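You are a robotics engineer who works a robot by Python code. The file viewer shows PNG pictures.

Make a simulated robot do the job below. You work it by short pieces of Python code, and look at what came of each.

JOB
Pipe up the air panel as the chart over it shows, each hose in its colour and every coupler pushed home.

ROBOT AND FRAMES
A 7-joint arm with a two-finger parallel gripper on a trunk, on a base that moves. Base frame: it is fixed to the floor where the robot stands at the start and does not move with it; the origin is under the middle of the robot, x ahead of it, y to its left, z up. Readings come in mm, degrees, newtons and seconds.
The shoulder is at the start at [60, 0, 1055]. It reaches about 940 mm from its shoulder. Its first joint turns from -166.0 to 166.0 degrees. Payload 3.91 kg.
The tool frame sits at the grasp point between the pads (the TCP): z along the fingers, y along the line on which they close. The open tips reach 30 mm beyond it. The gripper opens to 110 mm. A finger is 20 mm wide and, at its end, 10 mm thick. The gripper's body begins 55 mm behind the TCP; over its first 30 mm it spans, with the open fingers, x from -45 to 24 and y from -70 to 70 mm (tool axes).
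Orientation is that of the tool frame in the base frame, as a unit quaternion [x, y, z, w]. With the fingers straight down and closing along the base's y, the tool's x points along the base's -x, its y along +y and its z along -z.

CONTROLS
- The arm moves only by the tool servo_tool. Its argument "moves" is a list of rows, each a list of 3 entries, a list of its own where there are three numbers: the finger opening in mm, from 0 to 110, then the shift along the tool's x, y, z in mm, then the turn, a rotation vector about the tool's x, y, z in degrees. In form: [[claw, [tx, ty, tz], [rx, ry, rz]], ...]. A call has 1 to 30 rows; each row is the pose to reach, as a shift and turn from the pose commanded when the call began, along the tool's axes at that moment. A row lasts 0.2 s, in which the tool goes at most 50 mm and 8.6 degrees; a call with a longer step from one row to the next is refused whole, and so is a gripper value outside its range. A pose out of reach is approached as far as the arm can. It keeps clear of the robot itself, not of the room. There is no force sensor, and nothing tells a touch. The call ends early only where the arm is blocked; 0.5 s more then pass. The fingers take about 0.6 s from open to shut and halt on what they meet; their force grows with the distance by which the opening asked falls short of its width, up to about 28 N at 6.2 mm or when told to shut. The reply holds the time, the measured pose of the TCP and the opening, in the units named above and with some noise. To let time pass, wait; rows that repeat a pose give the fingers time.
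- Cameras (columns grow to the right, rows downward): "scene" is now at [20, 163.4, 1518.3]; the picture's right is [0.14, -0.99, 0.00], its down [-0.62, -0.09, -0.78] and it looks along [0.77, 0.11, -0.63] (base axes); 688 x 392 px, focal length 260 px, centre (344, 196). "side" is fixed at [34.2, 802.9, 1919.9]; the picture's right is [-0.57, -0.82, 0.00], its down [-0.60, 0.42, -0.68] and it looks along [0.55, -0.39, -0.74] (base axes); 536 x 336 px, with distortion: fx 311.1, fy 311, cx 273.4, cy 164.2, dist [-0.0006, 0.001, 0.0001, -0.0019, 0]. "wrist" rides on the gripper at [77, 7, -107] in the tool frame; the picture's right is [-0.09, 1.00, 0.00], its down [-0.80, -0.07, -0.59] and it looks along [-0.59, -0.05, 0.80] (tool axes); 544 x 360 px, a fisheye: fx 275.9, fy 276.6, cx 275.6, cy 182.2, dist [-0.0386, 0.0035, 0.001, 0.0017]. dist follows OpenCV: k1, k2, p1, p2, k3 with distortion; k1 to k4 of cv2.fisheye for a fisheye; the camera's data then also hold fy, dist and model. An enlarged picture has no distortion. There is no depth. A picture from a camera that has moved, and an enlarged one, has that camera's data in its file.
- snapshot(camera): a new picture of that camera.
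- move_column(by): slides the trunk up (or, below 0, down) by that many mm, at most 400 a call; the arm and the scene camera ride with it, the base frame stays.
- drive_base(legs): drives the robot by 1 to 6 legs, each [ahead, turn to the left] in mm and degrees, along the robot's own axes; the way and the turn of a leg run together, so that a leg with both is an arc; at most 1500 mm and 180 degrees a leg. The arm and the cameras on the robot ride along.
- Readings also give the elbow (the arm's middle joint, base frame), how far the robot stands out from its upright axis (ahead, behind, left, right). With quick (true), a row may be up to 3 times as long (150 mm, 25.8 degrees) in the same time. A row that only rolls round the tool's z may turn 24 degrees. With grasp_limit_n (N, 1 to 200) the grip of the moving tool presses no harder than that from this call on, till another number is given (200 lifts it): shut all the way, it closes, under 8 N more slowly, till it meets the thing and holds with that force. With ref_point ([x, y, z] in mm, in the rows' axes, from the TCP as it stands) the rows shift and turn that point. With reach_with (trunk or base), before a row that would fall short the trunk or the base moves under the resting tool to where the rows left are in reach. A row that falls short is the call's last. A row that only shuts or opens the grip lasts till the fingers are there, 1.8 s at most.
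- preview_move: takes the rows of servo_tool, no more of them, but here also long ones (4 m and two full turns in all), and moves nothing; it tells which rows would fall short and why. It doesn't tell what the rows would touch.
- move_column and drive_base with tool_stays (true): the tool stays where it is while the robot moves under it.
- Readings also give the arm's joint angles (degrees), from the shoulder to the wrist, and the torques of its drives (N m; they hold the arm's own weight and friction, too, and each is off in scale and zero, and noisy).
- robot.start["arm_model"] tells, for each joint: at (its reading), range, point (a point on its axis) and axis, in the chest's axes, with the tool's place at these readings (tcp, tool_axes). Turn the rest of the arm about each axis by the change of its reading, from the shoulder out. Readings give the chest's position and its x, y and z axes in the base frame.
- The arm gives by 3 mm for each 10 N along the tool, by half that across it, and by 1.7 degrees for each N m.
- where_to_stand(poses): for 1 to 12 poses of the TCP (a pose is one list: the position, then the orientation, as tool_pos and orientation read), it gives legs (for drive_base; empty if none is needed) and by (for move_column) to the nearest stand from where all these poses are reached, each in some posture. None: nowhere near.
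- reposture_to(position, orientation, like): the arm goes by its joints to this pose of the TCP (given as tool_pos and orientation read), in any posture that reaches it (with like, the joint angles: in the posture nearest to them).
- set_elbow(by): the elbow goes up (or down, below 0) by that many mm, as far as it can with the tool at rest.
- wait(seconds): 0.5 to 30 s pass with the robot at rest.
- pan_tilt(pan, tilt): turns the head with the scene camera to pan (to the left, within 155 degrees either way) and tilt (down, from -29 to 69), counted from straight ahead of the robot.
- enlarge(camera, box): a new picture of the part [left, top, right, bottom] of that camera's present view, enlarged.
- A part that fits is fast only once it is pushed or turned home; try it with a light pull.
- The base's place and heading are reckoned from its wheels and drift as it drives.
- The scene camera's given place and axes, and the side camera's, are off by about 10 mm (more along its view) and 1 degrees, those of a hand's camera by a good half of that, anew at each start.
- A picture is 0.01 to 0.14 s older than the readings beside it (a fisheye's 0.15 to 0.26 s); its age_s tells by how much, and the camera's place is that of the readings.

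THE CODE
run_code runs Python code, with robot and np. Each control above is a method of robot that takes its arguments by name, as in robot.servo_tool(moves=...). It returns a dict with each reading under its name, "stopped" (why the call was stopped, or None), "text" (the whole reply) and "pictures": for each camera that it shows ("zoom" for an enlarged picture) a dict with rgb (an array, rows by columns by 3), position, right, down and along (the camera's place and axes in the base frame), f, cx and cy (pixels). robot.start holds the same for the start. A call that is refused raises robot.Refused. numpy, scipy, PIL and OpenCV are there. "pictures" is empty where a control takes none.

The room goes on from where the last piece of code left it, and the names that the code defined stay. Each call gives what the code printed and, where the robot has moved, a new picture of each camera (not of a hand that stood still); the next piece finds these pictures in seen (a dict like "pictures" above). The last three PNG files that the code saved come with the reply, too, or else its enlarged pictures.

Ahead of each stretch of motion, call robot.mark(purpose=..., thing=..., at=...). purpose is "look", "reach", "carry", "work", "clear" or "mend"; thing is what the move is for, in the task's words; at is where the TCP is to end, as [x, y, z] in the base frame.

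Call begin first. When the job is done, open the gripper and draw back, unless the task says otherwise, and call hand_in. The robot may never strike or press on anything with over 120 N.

Request:
begin()

```text
The code runs in /workdir/runs/start0.
clock: 0.0
tool_pos: [337.1, 2.3, 1393.2]
orientation: [0.0, 1.0, -0.001, 0.0]
gripper_width: 110.1
joint angles: [30.1, -12.2, 22.0, 79.6, 4.9, 111.6, -6.8]
joint torques: [0.25, -3.44, 0.26, -8.15, -0.03, 0.2, -0.07]
elbow: [26.3, 33.6, 1435.0]
trunk travel left (down, up): [-500.0, 110.0]
robot x, y, heading: [0.1, -0.4, 0.1]
stands out: [382.0, 250.0, 258.0, 258.0]
chest position: [-0.4, 1.2, 1053.6]
chest axes: [[1.0, 0.0, 0.0], [0.0, 1.0, -0.0001], [0.0, 0.0001, 1.0]]
head pan, tilt: [7.8, 39.0]
at 0 s; pictures: scene, wrist, side
```

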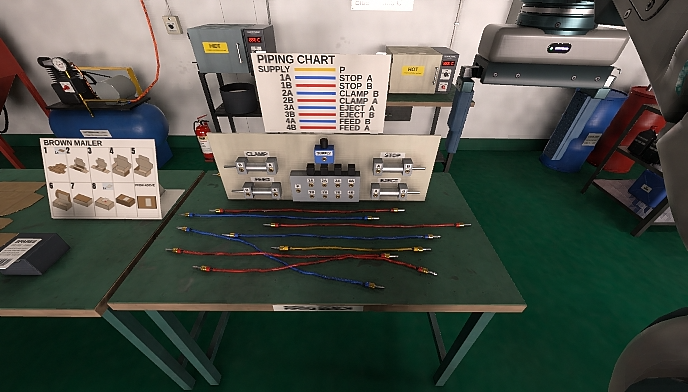

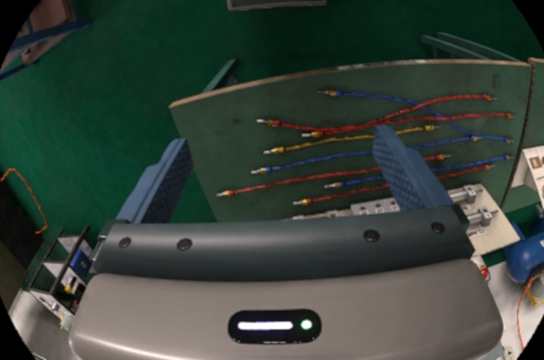

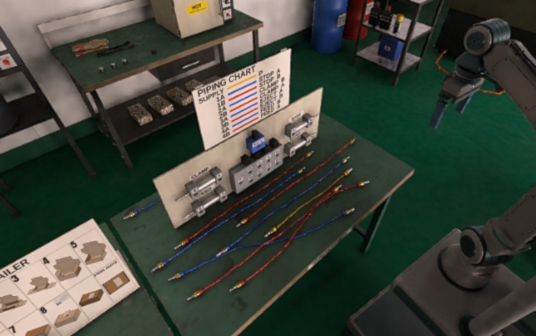

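```python
import os, json
from PIL import Image
print(os.getcwd())
print({k:v for k,v in robot.start.items() if k not in ('pictures','text')})
for k,p in robot.start['pictures'].items():
    print(k,{a:b for a,b in p.items() if a!='rgb'})
def sv(p,name,scale=1):
    im=Image.fromarray(np.array(p['rgb']).astype(np.uint8))
    if scale!=1: im=im.resize((int(im.width*scale),int(im.height*scale)),Image.LANCZOS)
    im.save(name)
r=robot.enlarge(camera='scene',box=[245,45,395,140]); z1=r['pictures']['zoom']; print({a:b for a,b in z1.items() if a!='rgb'}, z1['rgb'].shape)
r=robot.enlarge(camera='scene',box=[210,125,330,210]); z2=r['pictures']['zoom']
r=robot.enlarge(camera='scene',box=[320,125,440,210]); z3=r['pictures']['zoom']
```

```text
/workdir/runs/start0
{'stopped': None, 'clock': 0.0, 'tool_pos': [337.1, 2.3, 1393.2], 'orientation': [0.0, 1.0, -0.001, 0.0], 'gripper_width': 110.1, 'joint angles': [30.1, -12.2, 22.0, 79.6, 4.9, 111.6, -6.8], 'joint torques': [0.25, -3.44, 0.26, -8.15, -0.03, 0.2, -0.07], 'elbow': [26.3, 33.6, 1435.0], 'trunk travel left (down, up)': [-500.0, 110.0], 'robot x, y, heading': [0.1, -0.4, 0.1], 'stands out': [382.0, 250.0, 258.0, 258.0], 'chest position': [-0.4, 1.2, 1053.6], 'chest axes': [[1.0, 0.0, 0.0], [0.0, 1.0, -0.0001], [0.0, 0.0001, 1.0]], 'head pan, tilt': [7.8, 39.0], 'arm_model': {'at': [30.13, -12.16, 22.0, 79.63, 4.87, 111.63, -6.79], 'range': [[-164.0, 164.0], [-84.0, 118.0], [-147.0, 147.0], [2.0, 147.0], [-164.0, 164.0], [-115.0, 115.0], [-172.0, 172.0]], 'point': [[60.0, -0.1, -159.9], [60.0, -0.1, 0.1], [39.2, 12.0, 111.5], [27.5, 35.1, 378.9], [117.5, 27.6, 455.2], [337.2, 1.5, 542.8], [337.2, 1.5, 472.8]], 'axis': [[0.0, 0.0001, -1.0], [0.5019, 0.8649, 0.0001], [-0.1822, 0.1057, 0.9776], [0.1487, 0.9857, -0.0789], [0.9233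, -0.1098, 0.3681], [0.118, 0.993, 0.0001], [-0.0005, 0.0001, -1.0]], 'slides': [False, False, False, False, False, False, False], 'tcp': [337.1, 1.5, 337.8], 'tool_axes': [[-1.0, -0.0003, 0.0005], [-0.0003, 1.0, 0.0001], [-0.0005, 0.0001, -1.0]]}}
scene {'position': array([  20. ,  163.4, 1518.3]), 'right': array([ 1.361e-01, -9.907e-01,  1.000e-04]), 'down': array([-0.6233, -0.0857, -0.7773]), 'along': array([ 0.77  ,  0.1058, -0.6292]), 'f': 259.8, 'cx': 344.0, 'cy': 196.0, 'age_s': 0.043}
wrist {'position': array([ 259.5,    8.2, 1500.5]), 'right': array([0.0878, 0.9961, 0.0011]), 'down': array([ 0.8017, -0.0713,  0.5935]), 'along': array([ 0.5913, -0.0513, -0.8048]), 'f': 275.9, 'cx': 275.6, 'cy': 182.2, 'fy': 276.6, 'dist': array([-0.0386,  0.0035,  0.001 ,  0.0017]), 'model': 'fisheye', 'age_s': 0.229}
side {'position': array([  34.2,  802.9, 1919.9]), 'right': array([-0.5743, -0.8186,  0.    ]), 'down': array([-0.6031,  0.4231, -0.6763]), 'along': array([ 0.5536, -0.3884, -0.7367]), 'f': 311.1, 'cx': 273.4, 'cy': 164.2, 'fy': 311.0, 'dist': array([-0.0006,  0.001 ,  0.0001, -0.0019,  0.    ]), 'model': 'radial', 'age_s': 0.061}
{'position': array([  20. ,  163.4, 1518.3]), 'right': array([ 1.361e-01, -9.907e-01,  1.000e-04]), 'down': array([-0.6233, -0.0857, -0.7773]), 'along': array([ 0.77  ,  0.1058, -0.6292]), 'f': 1072.0, 'cx': 443.0, 'cy': 623.1, 'age_s': 0.043} (392, 688, 3)
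at 0 s; pictures: 002_zoom.png, 003_zoom.png, 004_zoom.png
```

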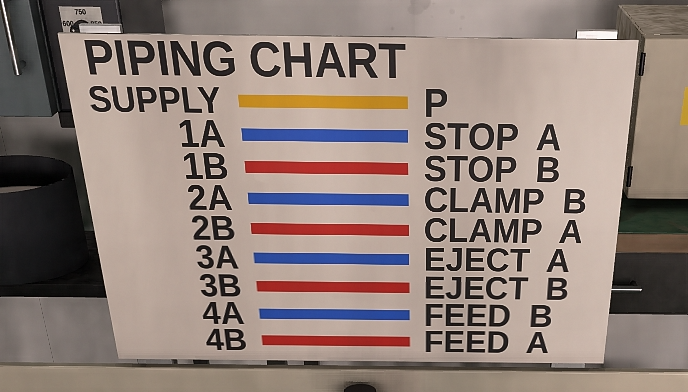

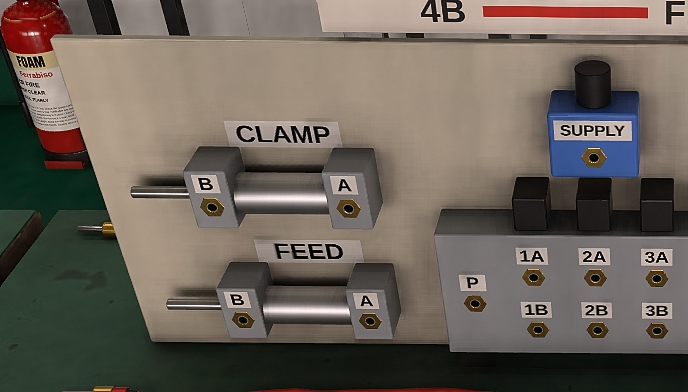

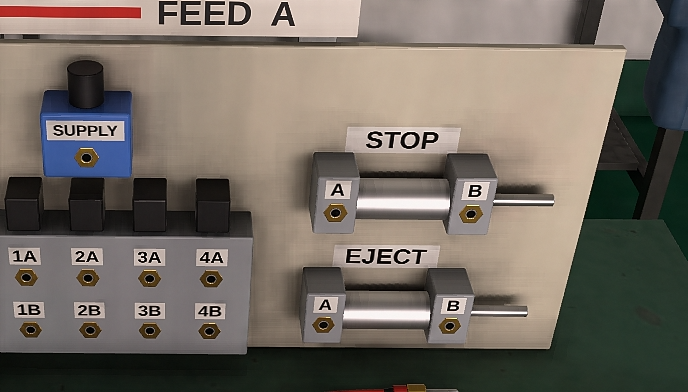

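```python
r=robot.enlarge(camera='scene',box=[155,195,325,295]); z4=r['pictures']['zoom']
r=robot.enlarge(camera='scene',box=[315,195,485,295]); z5=r['pictures']['zoom']
r=robot.enlarge(camera='side',box=[110,110,400,310]); z6=r['pictures']['zoom']
```

```text
at 0 s; pictures: 005_zoom.png, 006_zoom.png, 007_zoom.png
```

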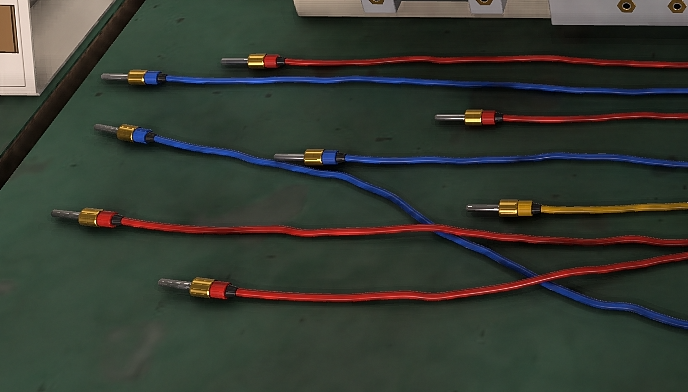

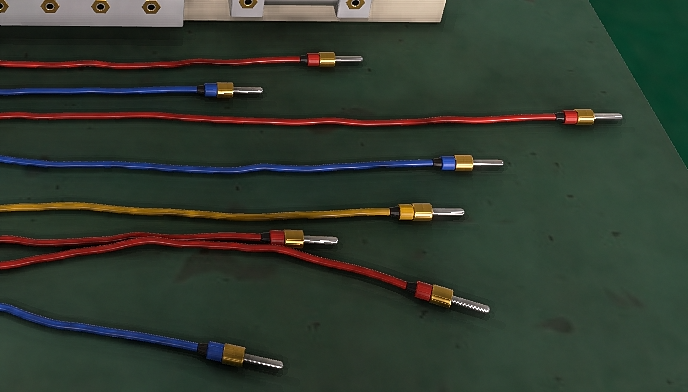

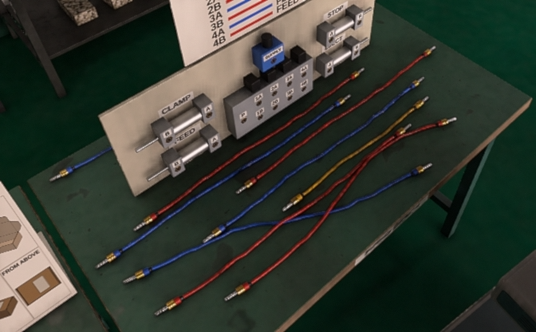

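```python
r=robot.enlarge(camera='side',box=[110,165,210,235]); z7=r['pictures']['zoom']
r=robot.enlarge(camera='side',box=[260,70,400,170]); z8=r['pictures']['zoom']
r=robot.enlarge(camera='scene',box=[185,140,265,200]); z9=r['pictures']['zoom']
```

```text
at 0 s; pictures: 008_zoom.png, 009_zoom.png, 010_zoom.png
```

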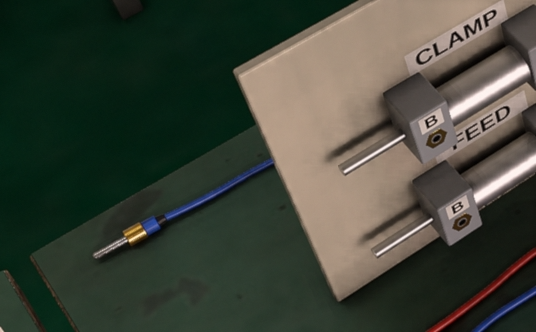

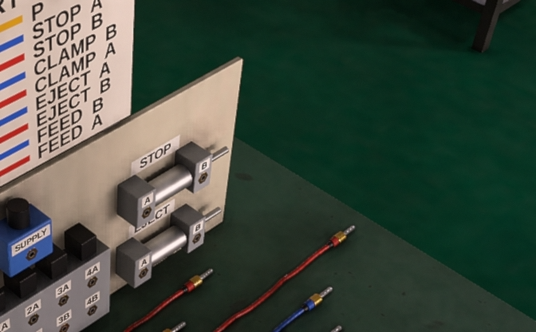

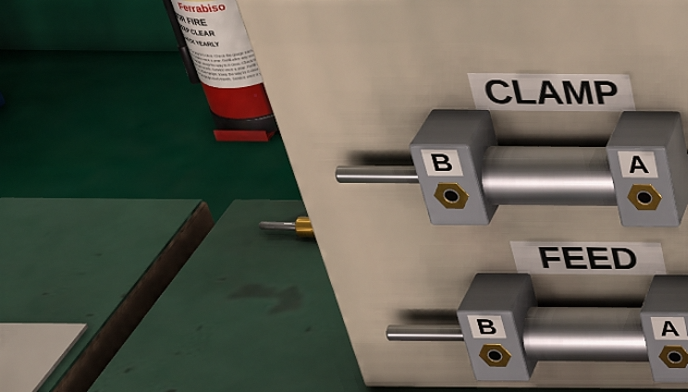

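```python
import cv2
from scipy.spatial.transform import Rotation as Rot
from scipy.optimize import least_squares
np.set_printoptions(precision=2,suppress=True,linewidth=160)
def camR(p): return np.array([p['right'],p['down'],p['along']],float)  # rows
def ray(p,u,v):
    fx=p['f']; fy=p.get('fy',fx)
    K=np.array([[fx,0,p['cx']],[0,fy,p['cy']],[0,0,1.]])
    m=p.get('model')
    pt=np.array([[[u,v]]],float)
    if m=='fisheye': x,y=cv2.fisheye.undistortPoints(pt,K,np.array(p['dist'],float))[0,0]
    elif m=='radial': x,y=cv2.undistortPoints(pt,K,np.array(p['dist'],float))[0,0]
    else: x,y=(u-p['cx'])/fx,(v-p['cy'])/fy
    d=camR(p).T@np.array([x,y,1.]); return np.array(p['position'],float),d/np.linalg.norm(d)
def proj(p,X):
    X=np.atleast_2d(np.array(X,float)); c=(X-np.array(p['position']))@camR(p).T
    fx=p['f']; fy=p.get('fy',fx); m=p.get('model')
    if m=='fisheye':
        r=np.hypot(c[:,0],c[:,1]); th=np.arctan2(r,c[:,2]); k=p['dist']
        td=th*(1+k[0]*th**2+k[1]*th**4+k[2]*th**6+k[3]*th**8)
        x=c[:,0]/r*td; y=c[:,1]/r*td
    else:
        x=c[:,0]/c[:,2]; y=c[:,1]/c[:,2]
        if m=='radial':
            k1,k2,p1,p2,k3=p['dist']; r2=x*x+y*y; s=1+k1*r2+k2*r2**2+k3*r2**3
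            x,y=x*s+2*p1*x*y+p2*(r2+2*x*x), y*s+p1*(r2+2*y*y)+2*p2*x*y
    return np.stack([fx*x+p['cx'],fy*y+p['cy']],1)
def tri(rays):
    A=np.zeros((3,3)); b=np.zeros(3)
    for o,d in rays:
        M=np.eye(3)-np.outer(d,d); A+=M; b+=M@o
    X=np.linalg.solve(A,b)
    return X,[float(np.linalg.norm(np.cross(X-o,d))) for o,d in rays]
def onz(p,u,v,z):
    o,d=ray(p,u,v); return o+d*(z-o[2])/d[2]
def onplane(p,u,v,P0,n):
    o,d=ray(p,u,v); return o+d*np.dot(np.array(P0)-o,n)/np.dot(d,n)
def zoom(cam,box):
    return robot.enlarge(camera=cam,box=[int(b) for b in box])['pictures']['zoom']
s1=zoom('side',[165,155,255,212]); s2=zoom('side',[215,130,305,200]); s3=zoom('side',[255,105,345,162])
for p in (s1,s2,s3): print({a:b for a,b in p.items() if a!='rgb'})
sv(s1,'a1.png',2);sv(s2,'a2.png',2);sv(s3,'a3.png',2)
```

```text
{'position': array([  34.2,  802.9, 1919.9]), 'right': array([-0.57, -0.82,  0.  ]), 'down': array([-0.6 ,  0.42, -0.68]), 'along': array([ 0.55, -0.39, -0.74]), 'f': 1810.5, 'cx': 636.2, 'cy': 53.6, 'age_s': 0.061}
{'position': array([  34.2,  802.9, 1919.9]), 'right': array([-0.57, -0.82,  0.  ]), 'down': array([-0.6 ,  0.42, -0.68]), 'along': array([ 0.55, -0.39, -0.74]), 'f': 1473.4, 'cx': 331.1, 'cy': 162.1, 'age_s': 0.061}
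{'position': array([  34.2,  802.9, 1919.9]), 'right': array([-0.57, -0.82,  0.  ]), 'down': array([-0.6 ,  0.42, -0.68]), 'along': array([ 0.55, -0.39, -0.74]), 'f': 1807.9, 'cx': 112.8, 'cy': 344.2, 'age_s': 0.061}
at 0 s; pictures: a1.png, a2.png, a3.png
```

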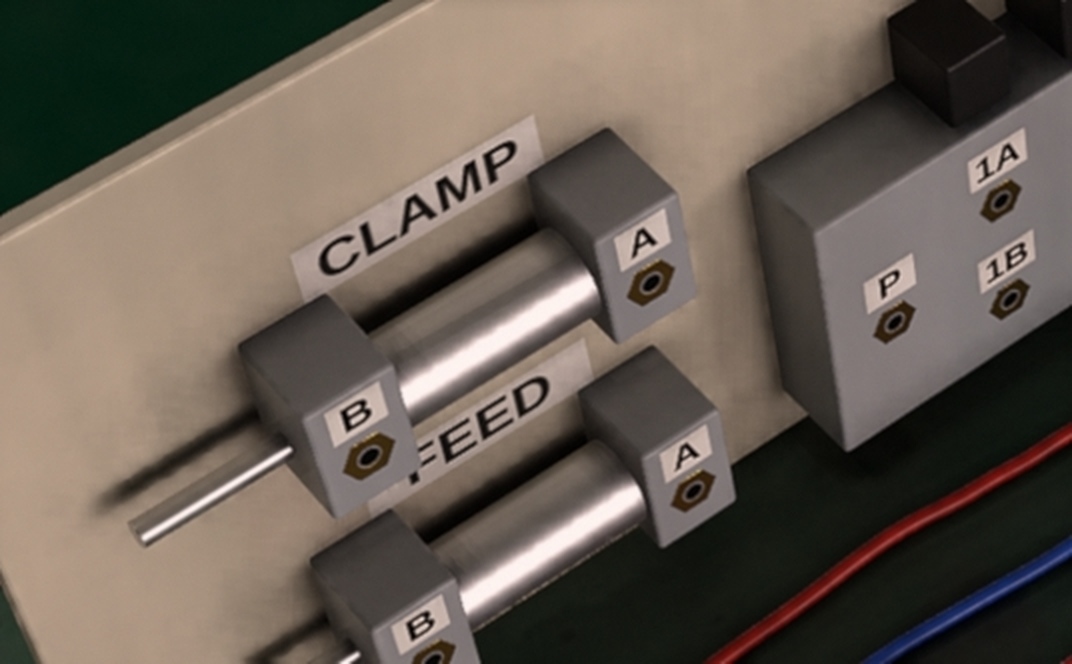

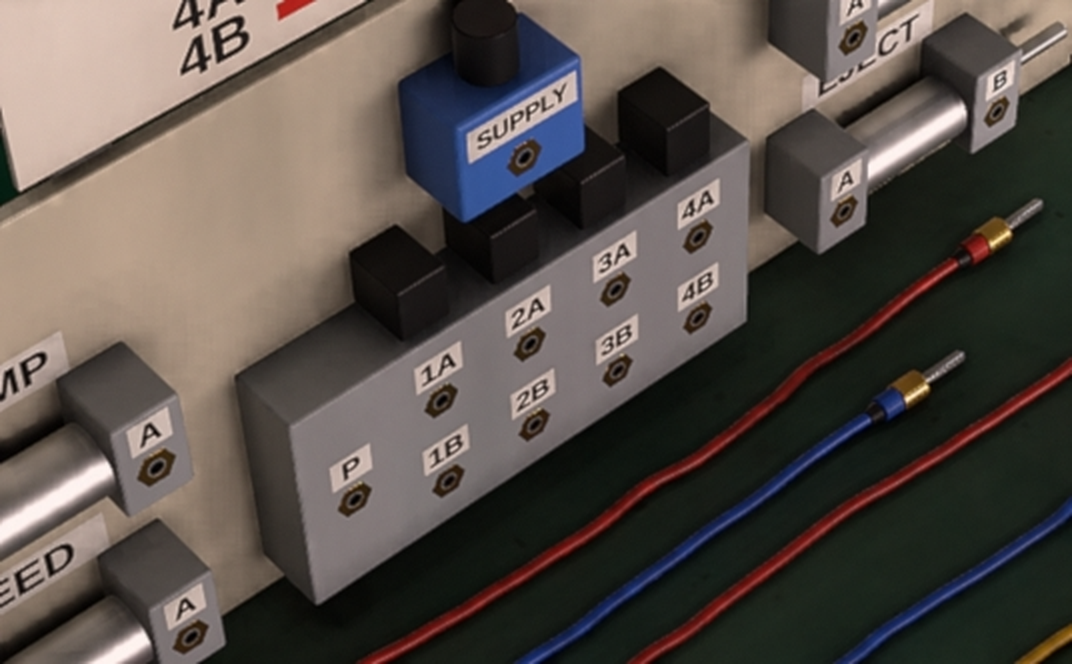

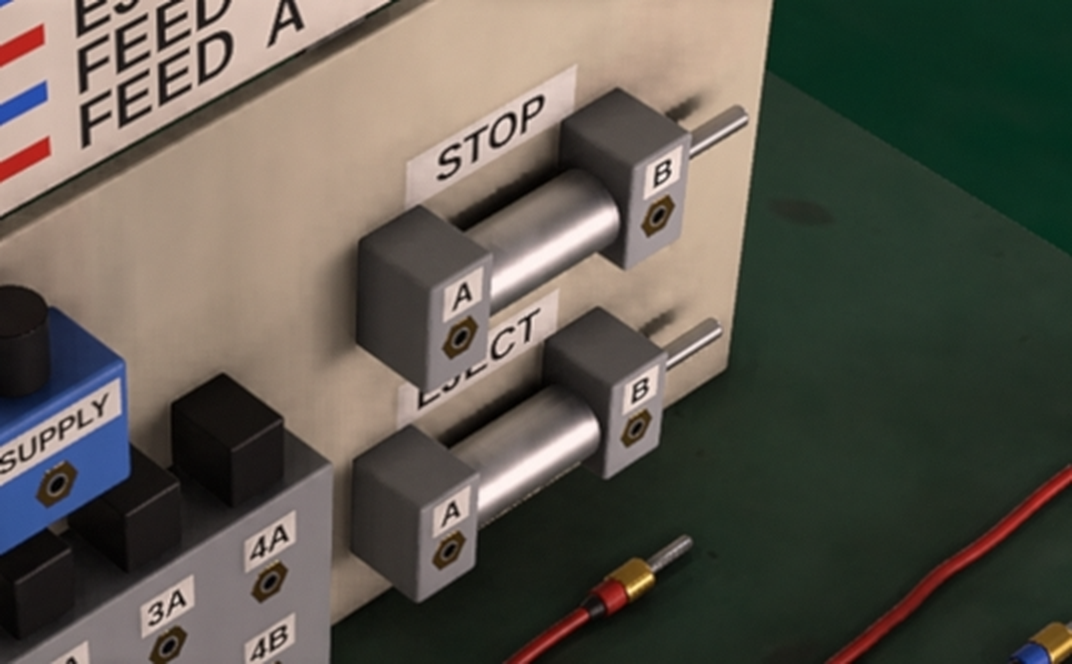

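```python
def dark(p,u,v,r=5):
    g=np.array(p['rgb']).astype(float).mean(2)
    for it in range(3):
        y,x=np.mgrid[int(round(v))-r:int(round(v))+r+1,int(round(u))-r:int(round(u))+r+1]
        m=((x-u)**2+(y-v)**2<=r*r)
        pa=g[y,x]; lo=pa[m].min(); 
        w=np.clip(lo+14-pa,0,None)*m
        u,v=(w*x).sum()/w.sum(),(w*y).sum()/w.sum()
    return u,v
sc={'CLAMP B':(z2,212,207),'CLAMP A':(z2,348,208),'FEED B':(z2,243,320),'FEED A':(z2,371,321),'P':(z2,476,303),'1A':(z2,533,277),'1B':(z2,538,329),'2A':(z2,595,278),'2B':(z2,597,330),
'SUPPLY':(z2,594,157),'3A':(z3,149,278),'3B':(z3,149,330),'4A':(z3,211,279),'4B':(z3,209,331),'STOP A':(z3,335,213),'STOP B':(z3,471,214),'EJECT A':(z3,323,325),'EJECT B':(z3,450,326)}
sd={'CLAMP B':(s1,369,456),'CLAMP A':(s1,651,283),'FEED A':(s1,693,491),'P':(s1,894,321),'1A':(s1,1000,200),'1B':(s1,1009,299),'2A':(s2,529,344),'2B':(s2,533,424),
'SUPPLY':(s2,524,157),'3A':(s2,615,289),'3B':(s2,617,370),'4A':(s2,697,236),'4B':(s2,697,317),'STOP A':(s3,460,337),'STOP B':(s3,658,215),'EJECT A':(s3,449,550),'EJECT B':(s3,636,428)}
sd={k:(p,u/2,v/2) for k,(p,u,v) in sd.items()}
sd['FEED B']=(z7,464,222)
obs_sc={k:(p,*dark(p,u,v,3)) for k,(p,u,v) in sc.items()}
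obs_sd={k:(p,*dark(p,u,v,3)) for k,(p,u,v) in sd.items()}
ports0={}
for k in sc:
    X,e=tri([ray(*obs_sc[k]),ray(*obs_sd[k])]); ports0[k]=X; print(k,X,np.round(e,1),np.round(obs_sc[k][1:],1),np.round(obs_sd[k][1:],1))
# tips
tips={'r1L':((z4,221,61),(z6,135,229)),'b1L':((z4,101,76),(z6,96,267)),'r2L':((z4,435,118),(z6,236,192)),'b2L':((z4,274,157),(z6,203,242)),'b3L':((z4,95,126),(z6,123,282)),
'yL':((z4,467,208),(z6,283,210)),'r3L':((z4,52,212),(z6,155,314)),'r4L':((z4,159,282),(z6,225,300)),
'r1R':((z5,363,59),(z6,364,69)),'b1R':((z5,263,91),(z6,351,96)),'r2R':((z5,622,116),(z6,436,47)),'b2R':((z5,503,162),(z6,424,77)),'yR':((z5,465,211),(z6,428,97)),'r3R':((z5,338,241),(z6,412,125)),'r4R':((z5,489,310),(z6,456,119)),'b3R':((z5,283,366),(z6,431,164)),
'b4L':((z9,260,225),(z7,94,257))}
for k,(a,b) in tips.items():
    X,e=tri([ray(*a),ray(*b)]); print(k,X,np.round(e,1))
```

```text
CLAMP B [762.12 640.7  998.57] [5.2 5.2] [212.4 207.4] [184.4 227.9]
CLAMP A [774.   533.83 999.68] [4.7 4.7] [347.6 207.6] [325.1 141.1]
FEED B [759.41 640.87 886.63] [5.5 5.5] [243.4 320.2] [462.1 221.7]
FEED A [772.59 533.83 886.22] [4.9 4.9] [370.6 321.1] [346.2 245.3]
P [783.18 443.14 906.38] [4.5 4.5] [475.5 303.2] [447.1 160.8]
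1A [788.31 393.22 935.16] [4.4 4.4] [532.6 276.7] [500.1 100.1]
1B [788.   392.92 879.72] [4.4 4.4] [538.1 329.5] [504.7 149.3]
2A [794.7  342.1  934.47] [4.3 4.3] [595.4 277.8] [264.9 171.5]
2B [793.1  342.78 880.65] [4.2 4.2] [597.3 329.8] [267. 212.]
SUPPLY [ 798.93  338.22 1046.26] [3.7 3.7] [594.9 156.7] [261.9  78.6]
3A [799.45 292.47 935.68] [4.3 4.3] [148.7 278.1] [307.5 144.3]
3B [797.6  293.11 882.13] [4.3 4.3] [148.6 330.2] [308.6 184.8]
4A [805.76 241.54 935.18] [4.1 4.1] [211.6 278.8] [348.9 118. ]
4B [803.83 242.33 881.73] [4.1 4.1] [209.3 330.9] [348.8 158.6]
STOP A [ 816.    147.11 1001.15] [5.1 5.1] [333.7 214.2] [229.9 168.3]
STOP B [ 828.81   40.03 1001.38] [4.1 4.1] [472.6 214.2] [328.8 107.6]
EJECT A [812.8  148.18 891.22] [4.4 4.4] [322.1 325.4] [224.3 274.9]
EJECT B [824.4   42.48 892.83] [3.9 3.9] [450.1 325.5] [318.  213.6]
r1L [698.46 786.73 839.97] [6.8 6.8]
b1L [662.31 891.06 840.16] [7.2 7.2]
r2L [653.97 548.44 835.75] [5.6 5.6]
b2L [586.   673.75 835.78] [4.7 4.7]
b3L [599.74 855.86 838.14] [6.4 6.4]
yL [551.71 481.25 835.23] [2.9 2.9]
r3L [500.52 827.72 838.21] [5.7 5.7]
r4L [445.56 696.73 837.47] [3.9 3.9]
r1R [796.46  30.16 843.06] [2.7 2.7]
b1R [736.84 127.33 842.24] [1.8 1.8]
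r2R [ 732.67 -197.03  858.39] [2.9 2.9]
b2R [665.89 -83.24 852.6 ] [2.7 2.7]
yR [608.82 -44.41 846.41] [0.8 0.8]
r3R [560.96  62.43 848.08] [0.3 0.3]
r4R [509.11 -49.19 848.62] [0.8 0.8]
b3R [446.52 104.4  839.74] [0.2 0.2]
b4L [938.16 906.87 838.46] [8. 8.]
at 0 s; pictures: none, as the robot has not moved
```

```python
a=zoom('scene',[455,0,688,135]); sv(a,'a1.png',1.5)
b=zoom('scene',[350,268,410,302]); sv(b,'a2.png',1.5)
c=zoom('side',[400,0,536,140]); sv(c,'a3.png',2)
```

```text
at 0 s; pictures: a1.png, a2.png, a3.png
```

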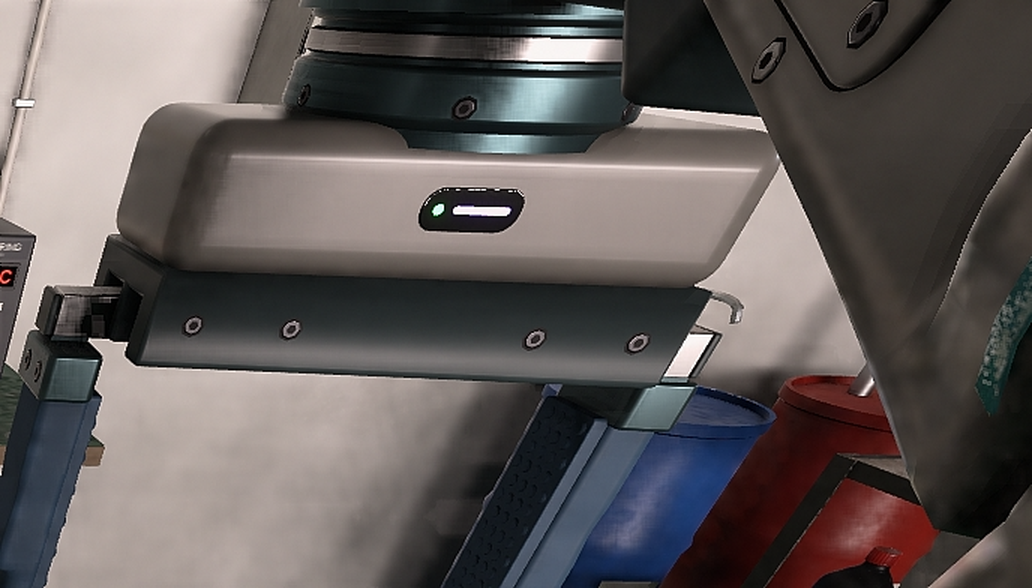

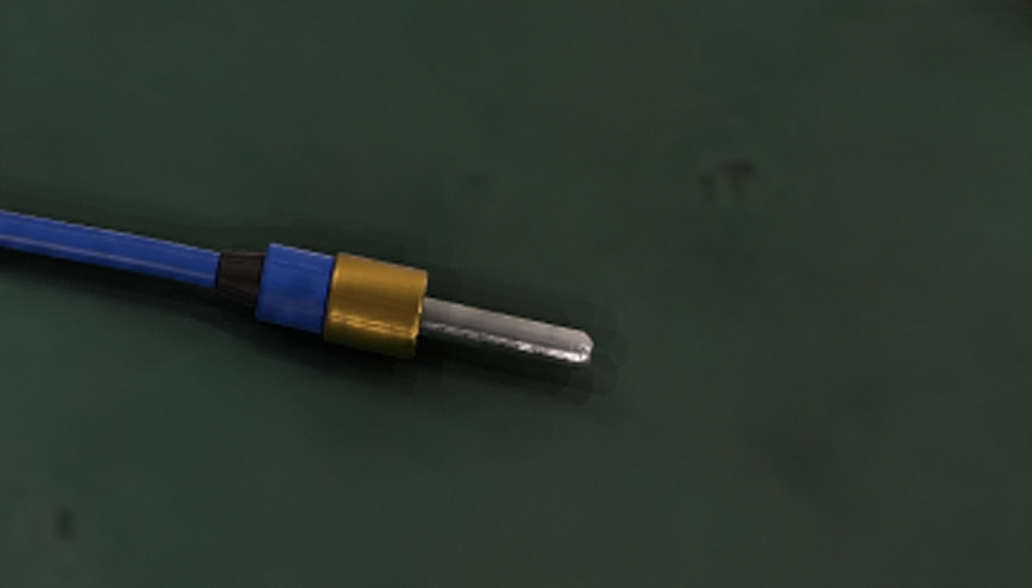

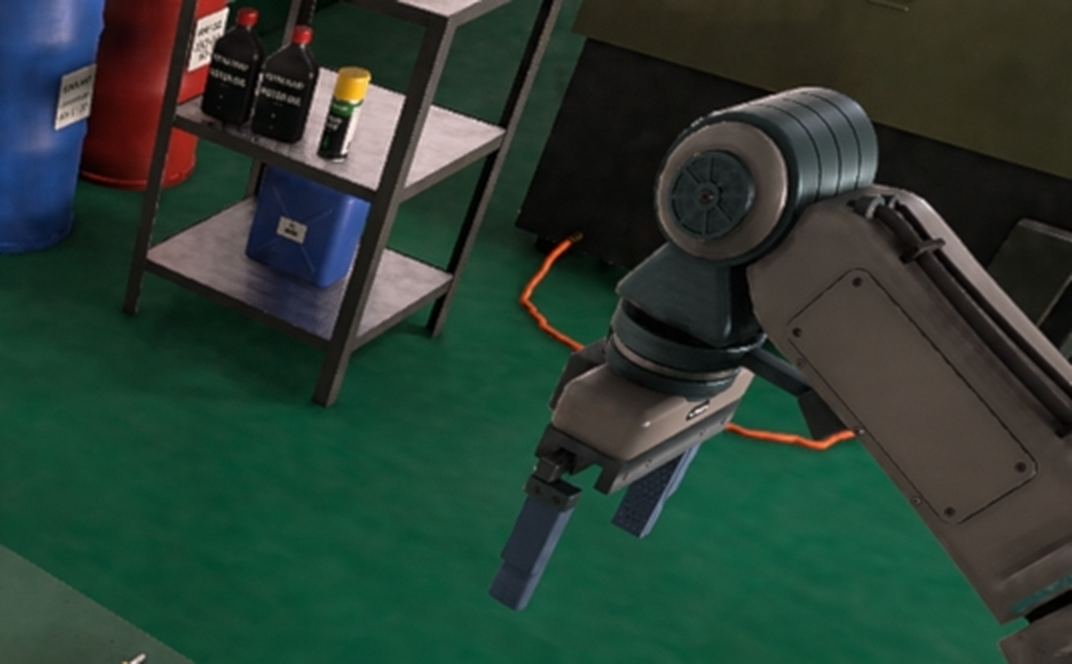

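```python
w1=zoom('wrist',[200,60,370,220]); sv(w1,'a1.png',2)
w2=zoom('wrist',[350,60,530,240]); sv(w2,'a2.png',2)
w3=zoom('wrist',[80,110,240,260]); sv(w3,'a3.png',2)
for p in (w1,w2,w3): print({a:b for a,b in p.items() if a!='rgb'})
```

```text
{'position': array([ 259.5,    8.2, 1500.5]), 'right': array([0.09, 1.  , 0.  ]), 'down': array([ 0.8 , -0.07,  0.59]), 'along': array([ 0.59, -0.05, -0.8 ]), 'f': 783.8, 'cx': 239.4, 'cy': 412.0, 'age_s': 0.229}
{'position': array([ 259.5,    8.2, 1500.5]), 'right': array([0.09, 1.  , 0.  ]), 'down': array([ 0.8 , -0.07,  0.59]), 'along': array([ 0.59, -0.05, -0.8 ]), 'f': 409.6, 'cx': -114.4, 'cy': 362.6, 'age_s': 0.229}
{'position': array([ 259.5,    8.2, 1500.5]), 'right': array([0.09, 1.  , 0.  ]), 'down': array([ 0.8 , -0.07,  0.59]), 'along': array([ 0.59, -0.05, -0.8 ]), 'f': 689.0, 'cx': 633.1, 'cy': 262.0, 'age_s': 0.229}
at 0 s; pictures: a1.png, a2.png, a3.png
```

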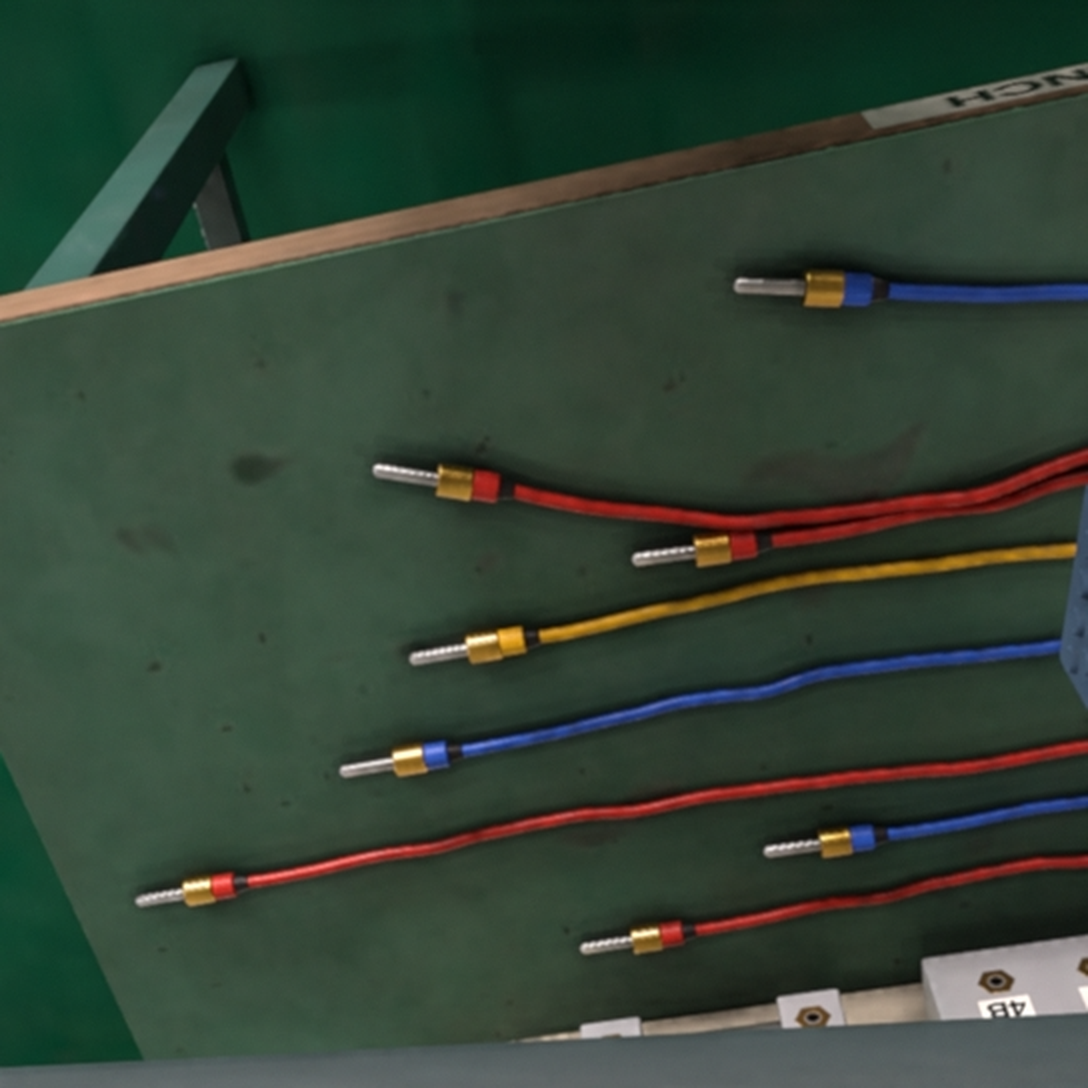

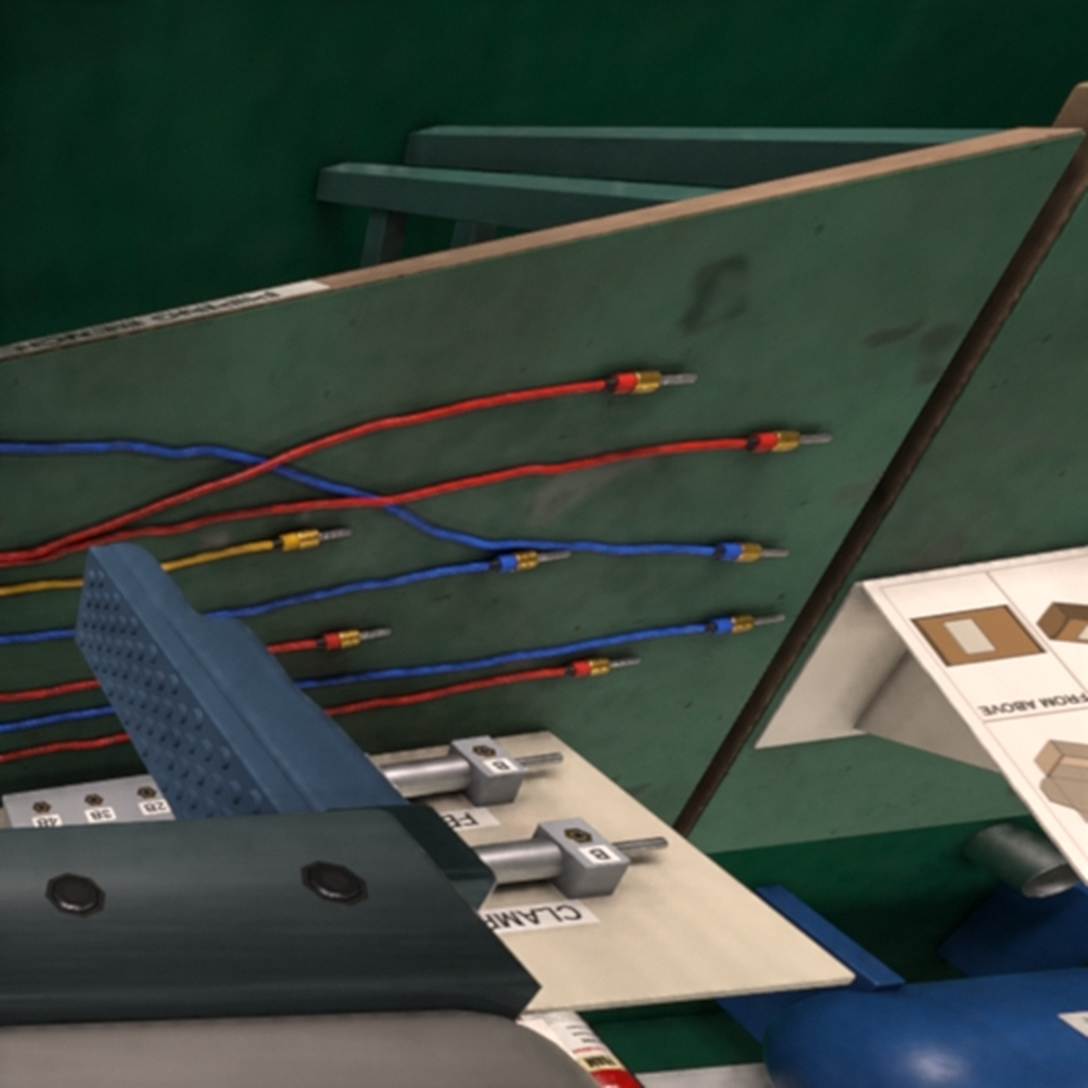

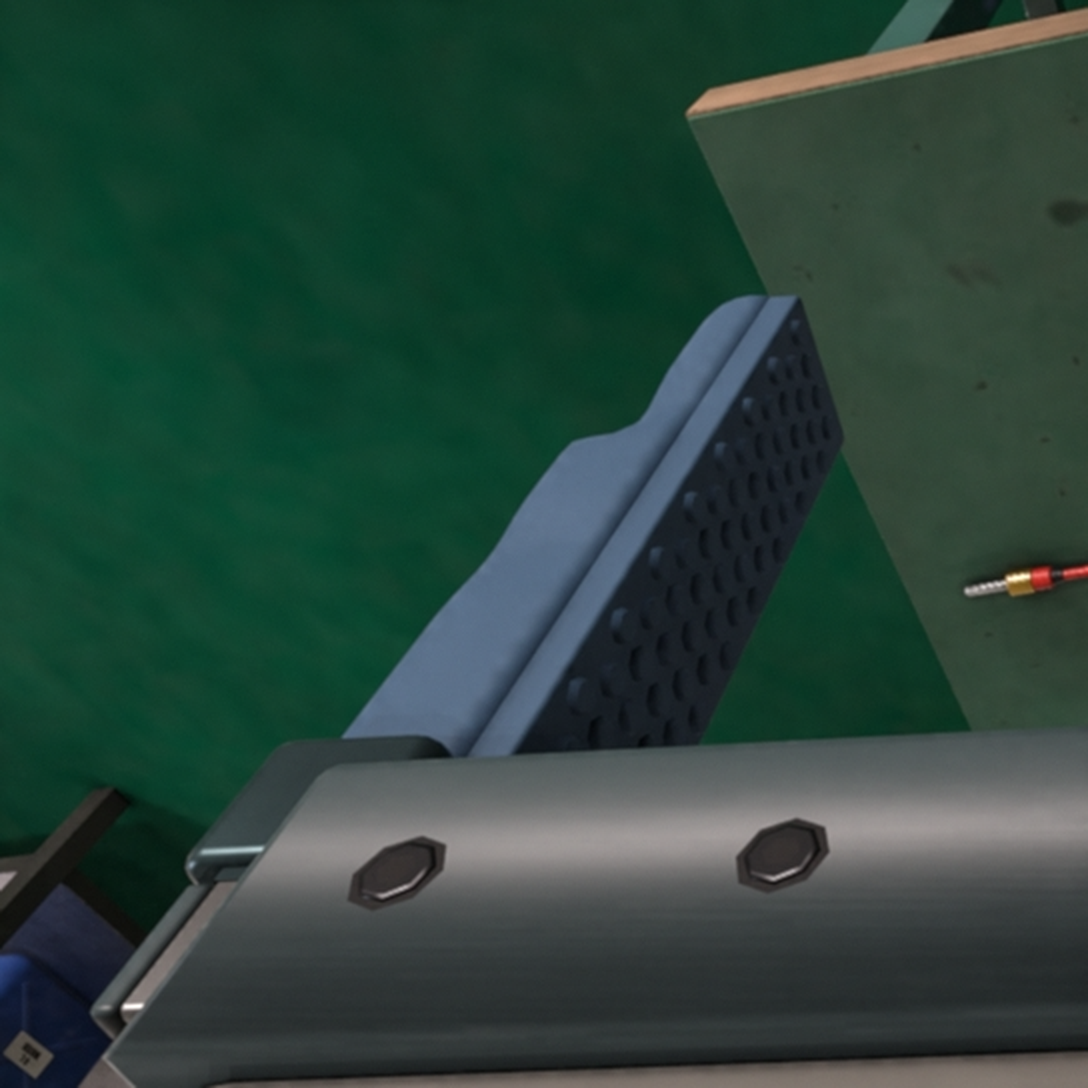

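```python
t1=zoom('side',[300,140,536,336]); sv(t1,'a1.png',2)
t2=zoom('scene',[80,230,540,392]); sv(t2,'a2.png',1.5)
t3=zoom('side',[0,130,260,336]); sv(t3,'a3.png',2)
for p in (t1,t2,t3): print(p['rgb'].shape,p['f'],p['cx'],p['cy'])
```

```text
(332, 536, 3) 525.2 64.5 40.9
(392, 688, 3) 388.6 394.9 98.9
(332, 536, 3) 501.0 449.6 55.0
at 0 s; pictures: a1.png, a2.png, a3.png
```

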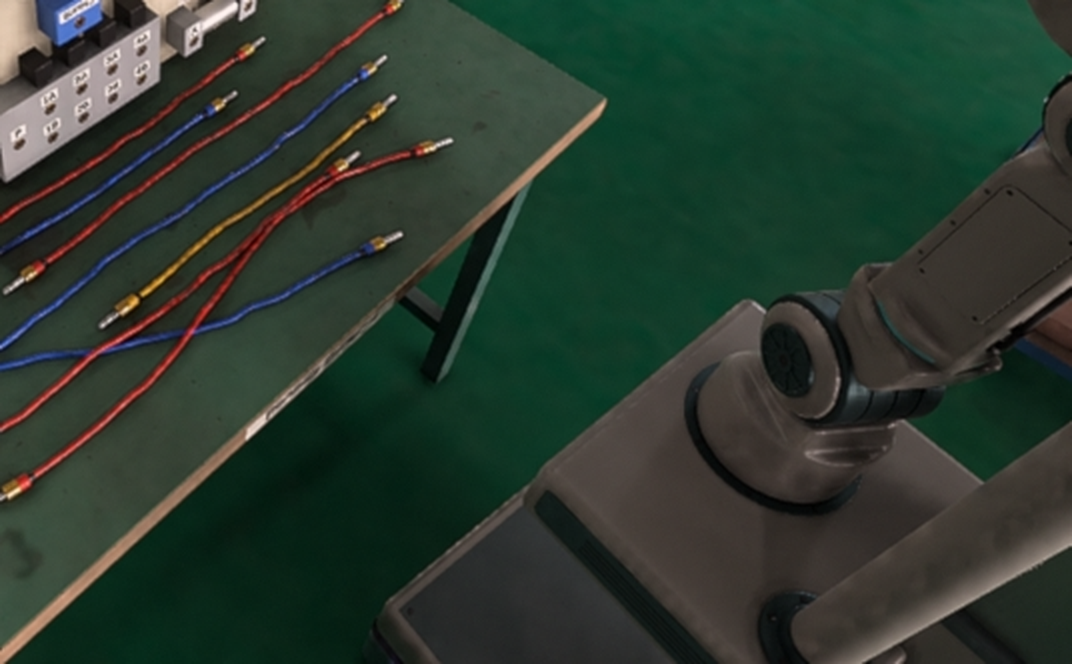

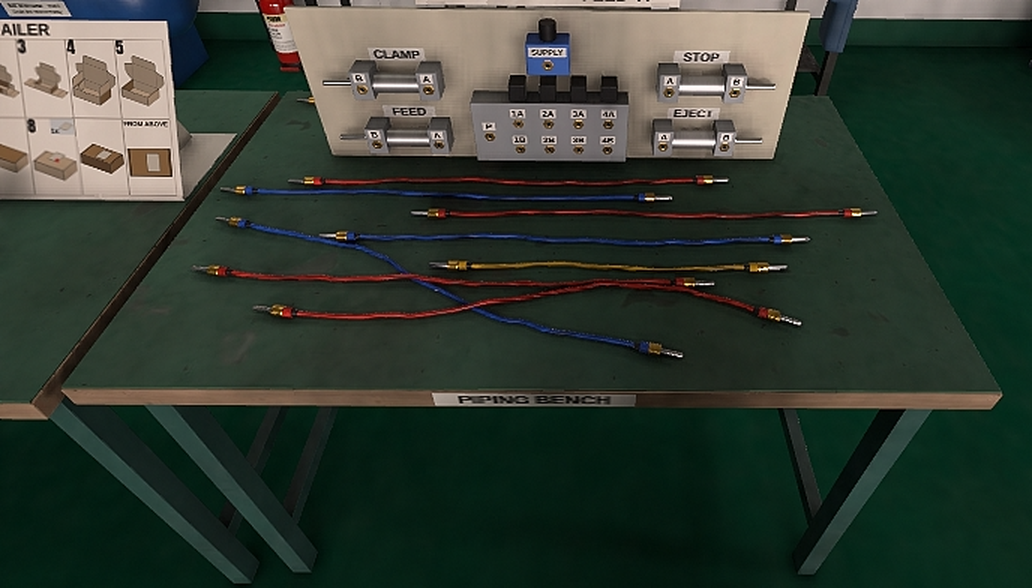

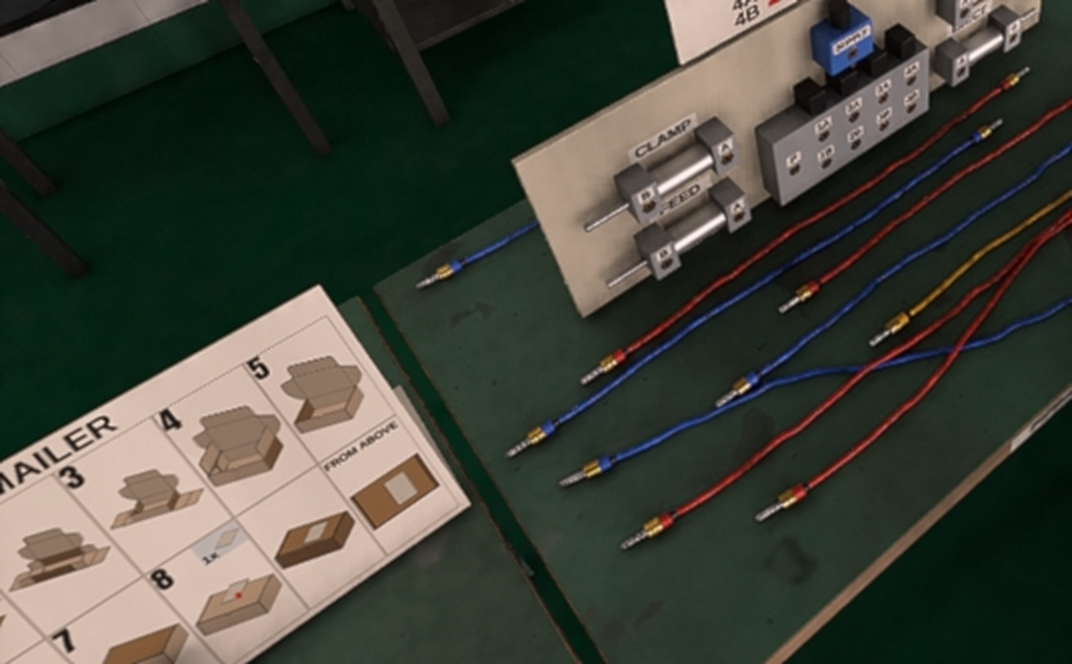

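```python
OBS=[]  # (name, cam, pic, u, v, sigma_px)
for k in obs_sc: OBS.append((k,'scene',*obs_sc[k],0.7)); OBS.append((k,'side',*obs_sd[k],0.8))
for k,(a,b) in tips.items(): OBS.append((k,'scene',*a,1.2)); OBS.append((k,'side',*b,1.0))
for k,(u,v) in {'b3R':(735,286),'r4R':(374,469),'r3R':(633,560),'yR':(411,659),'b2R':(341,772),'r2R':(136,902),'b1R':(765,853),'r1R':(581,948),'4B':(996,981),'EJECT A':(813,1017)}.items(): OBS.append((k,'wrist',w1,u/2-.25,v/2-.25,0.8))
for k,(u,v) in {'r4L':(696,378),'r3L':(830,438),'b3L':(788,552),'yL':(349,532),'b2L':(569,554),'r2L':(390,632),'b1L':(784,618),'r1L':(638,661),'FEED B':(484,750),'CLAMP B':(578,835),'3B':(94,800),'2B':(147,793),'pTL':(853,980),'pBL':(549,733)}.items(): OBS.append((k,'wrist',w2,u/2-.25,v/2-.25,0.8))
OBS+= [('tFR','wrist',w3,344,59,1),('tFR','scene',t2,1002/1.5,394/1.5,1),('tFR','side',t1,303,49.5,1),('tBL','scene',t2,285/1.5,92/1.5,1),('tBL','side',t3,187,143.5,1),
('pTL','side',t3,256,80.5,1),('pTL','scene',t2,286/1.5,8/1.5,1),('pBL','side',t3,291.5,159,1),('pBL','scene',t2,332/1.5,104,1),('pTR','side',z8,243,58,1.5),('pTR','scene',t2,540,13/1.5,1),('pBR','side',s3,364,184.5,1.5),('pBR','scene',t2,516,106,1)]
names=sorted({o[0] for o in OBS}); cams=['scene','side','wrist']
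def corr(p,c):
    # c: 3 shift (cam axes, mm), 3 rot (cam axes, deg)
    q=dict(p); R=camR(p); 
    U,_,Vt=np.linalg.svd(R); R=U@Vt
    q['position']=np.array(p['position'])+R.T@np.array(c[:3]); R2=Rot.from_rotvec(np.radians(c[3:6])).as_matrix().T@R
    q['right'],q['down'],q['along']=R2; return q
X0={n:tri([ray(o[2],o[3],o[4]) for o in OBS if o[0]==n])[0] for n in names}
sig={'scene':[7,7,12,.7,.7,.7],'side':[7,7,12,.7,.7,.7],'wrist':[3,3,5,.4,.4,.4]}
def res(x):
    C={c:x[6*i:6*i+6] for i,c in enumerate(cams)}; P={n:x[19+3*i:22+3*i] for i,n in enumerate(names)}; zt=x[18]
    r=[]
    for n,c,p,u,v,s in OBS: r+=list((proj(corr(p,C[c]),P[n])[0]-[u,v])/s)
    for c in cams: r+=list(C[c]/sig[c])
    for n in tips: r.append((P[n][2]-zt-8)/1.5)
    for n in ('tFR','tBL','pBL','pBR'): r.append((P[n][2]-zt)/1.5)
    for a,b in (('1A','1B'),('2A','2B'),('3A','3B'),('4A','4B'),('CLAMP A','FEED A'),('CLAMP B','FEED B'),('STOP A','EJECT A'),('STOP B','EJECT B')): r+=list((P[a][:2]-P[b][:2])/0.7)
    return np.array(r)
x0=np.concatenate([np.zeros(18),[832],*[X0[n] for n in names]])
S=least_squares(res,x0,loss='soft_l1'); x=S.x
print(S.cost, x[:18].reshape(3,6), x[18])
P1={n:x[19+3*i:22+3*i] for i,n in enumerate(names)}
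for n in names: print(n,P1[n])
CC={c:x[6*i:6*i+6].copy() for i,c in enumerate(cams)}; ZT=x[18]
for n,(u,v) in {'tFL':(62,389),'tBR':(828,96),'signR':(184,198),'signbase':(235,134)}.items(): print(n,onz(corr(t2,CC['scene']),u/1.5,v/1.5,ZT))
for n,(u,v) in {'legL':(305,572),'legR':(802,573)}.items(): print(n,onz(corr(t2,CC['scene']),u/1.5,v/1.5,0))
for n,(u,v) in {'chestFR':(752,300),'chestFL':(540,470)}.items(): print(n,onz(corr(t1,CC['side']),u/2,v/2,890))
print('baseFL',onz(corr(t1,CC['side']),385/2,605/2,300),onz(corr(t1,CC['side']),385/2,605/2,400))
```

```text
20.78235200449034 [[ 0.83  0.03  4.77  0.97  0.95  0.07]
 [-1.24 -1.15  0.74  0.6  -0.63 -0.15]
 [-0.   -0.37 -1.03  0.14 -0.48 -0.68]] 813.98268542276
1A [829.35 387.14 922.13]
1B [829.52 386.83 865.27]
2A [836.1  334.72 921.45]
2B [836.06 334.91 865.2 ]
3A [841.77 283.47 922.15]
3B [841.73 283.56 865.78]
4A [849.01 230.8  921.26]
4B [848.92 230.99 864.82]
CLAMP A [811.69 531.75 989.6 ]
CLAMP B [798.36 641.08 988.78]
EJECT A [860.41 132.87 872.79]
EJECT B [875.85  21.57 871.86]
FEED A [811.97 531.49 872.88]
FEED B [798.29 641.07 872.91]
P [823.75 438.45 892.93]
STOP A [860.41 133.   988.09]
STOP B [875.9   21.21 987.39]
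SUPPLY [ 837.98  331.19 1037.66]
b1L [699.9  897.85 822.43]
b1R [784.29 111.18 821.93]
b2L [619.18 673.81 821.48]
b2R [ 714.99 -111.35  822.31]
b3L [632.89 860.2  822.55]
b3R [477.37  91.16 821.77]
b4L [987.19 914.94 821.33]
pBL [827.18 756.02 813.98]
pBR [928.54 -81.16 813.79]
pTL [ 832.22  756.36 1114.45]
pTR [ 930.09  -80.78 1115.16]
r1L [738.03 791.18 822.08]
r1R [845.85   8.81 821.83]
r2L [688.39 546.15 821.63]
r2R [ 793.56 -237.63  822.11]
r3L [531.25 831.27 822.24]
r3R [603.31  44.35 822.08]
r4L [474.45 697.74 822.8 ]
r4R [548.3  -73.15 821.99]
tBL [1024.21  962.57  814.15]
tFR [ 481.48 -315.84  813.68]
yL [583.76 477.01 821.21]
yR [650.01 -67.44 822.25]
tFL [333.32 871.64 813.98]
tBR [1172.96 -229.51  813.98]
signR [679.57 955.29 813.98]
signbase [865.17 979.64 813.98]
legL [377.69 823.25   0.  ]
legR [ 511.76 -253.96    0.  ]
chestFR [ 160.47 -121.91  890.  ]
chestFL [164.9  225.46 890.  ]
baseFL [232.33 233.15 300.  ] [220.21 268.33 400.  ]
at 0 s; pictures: none, as the robot has not moved
```

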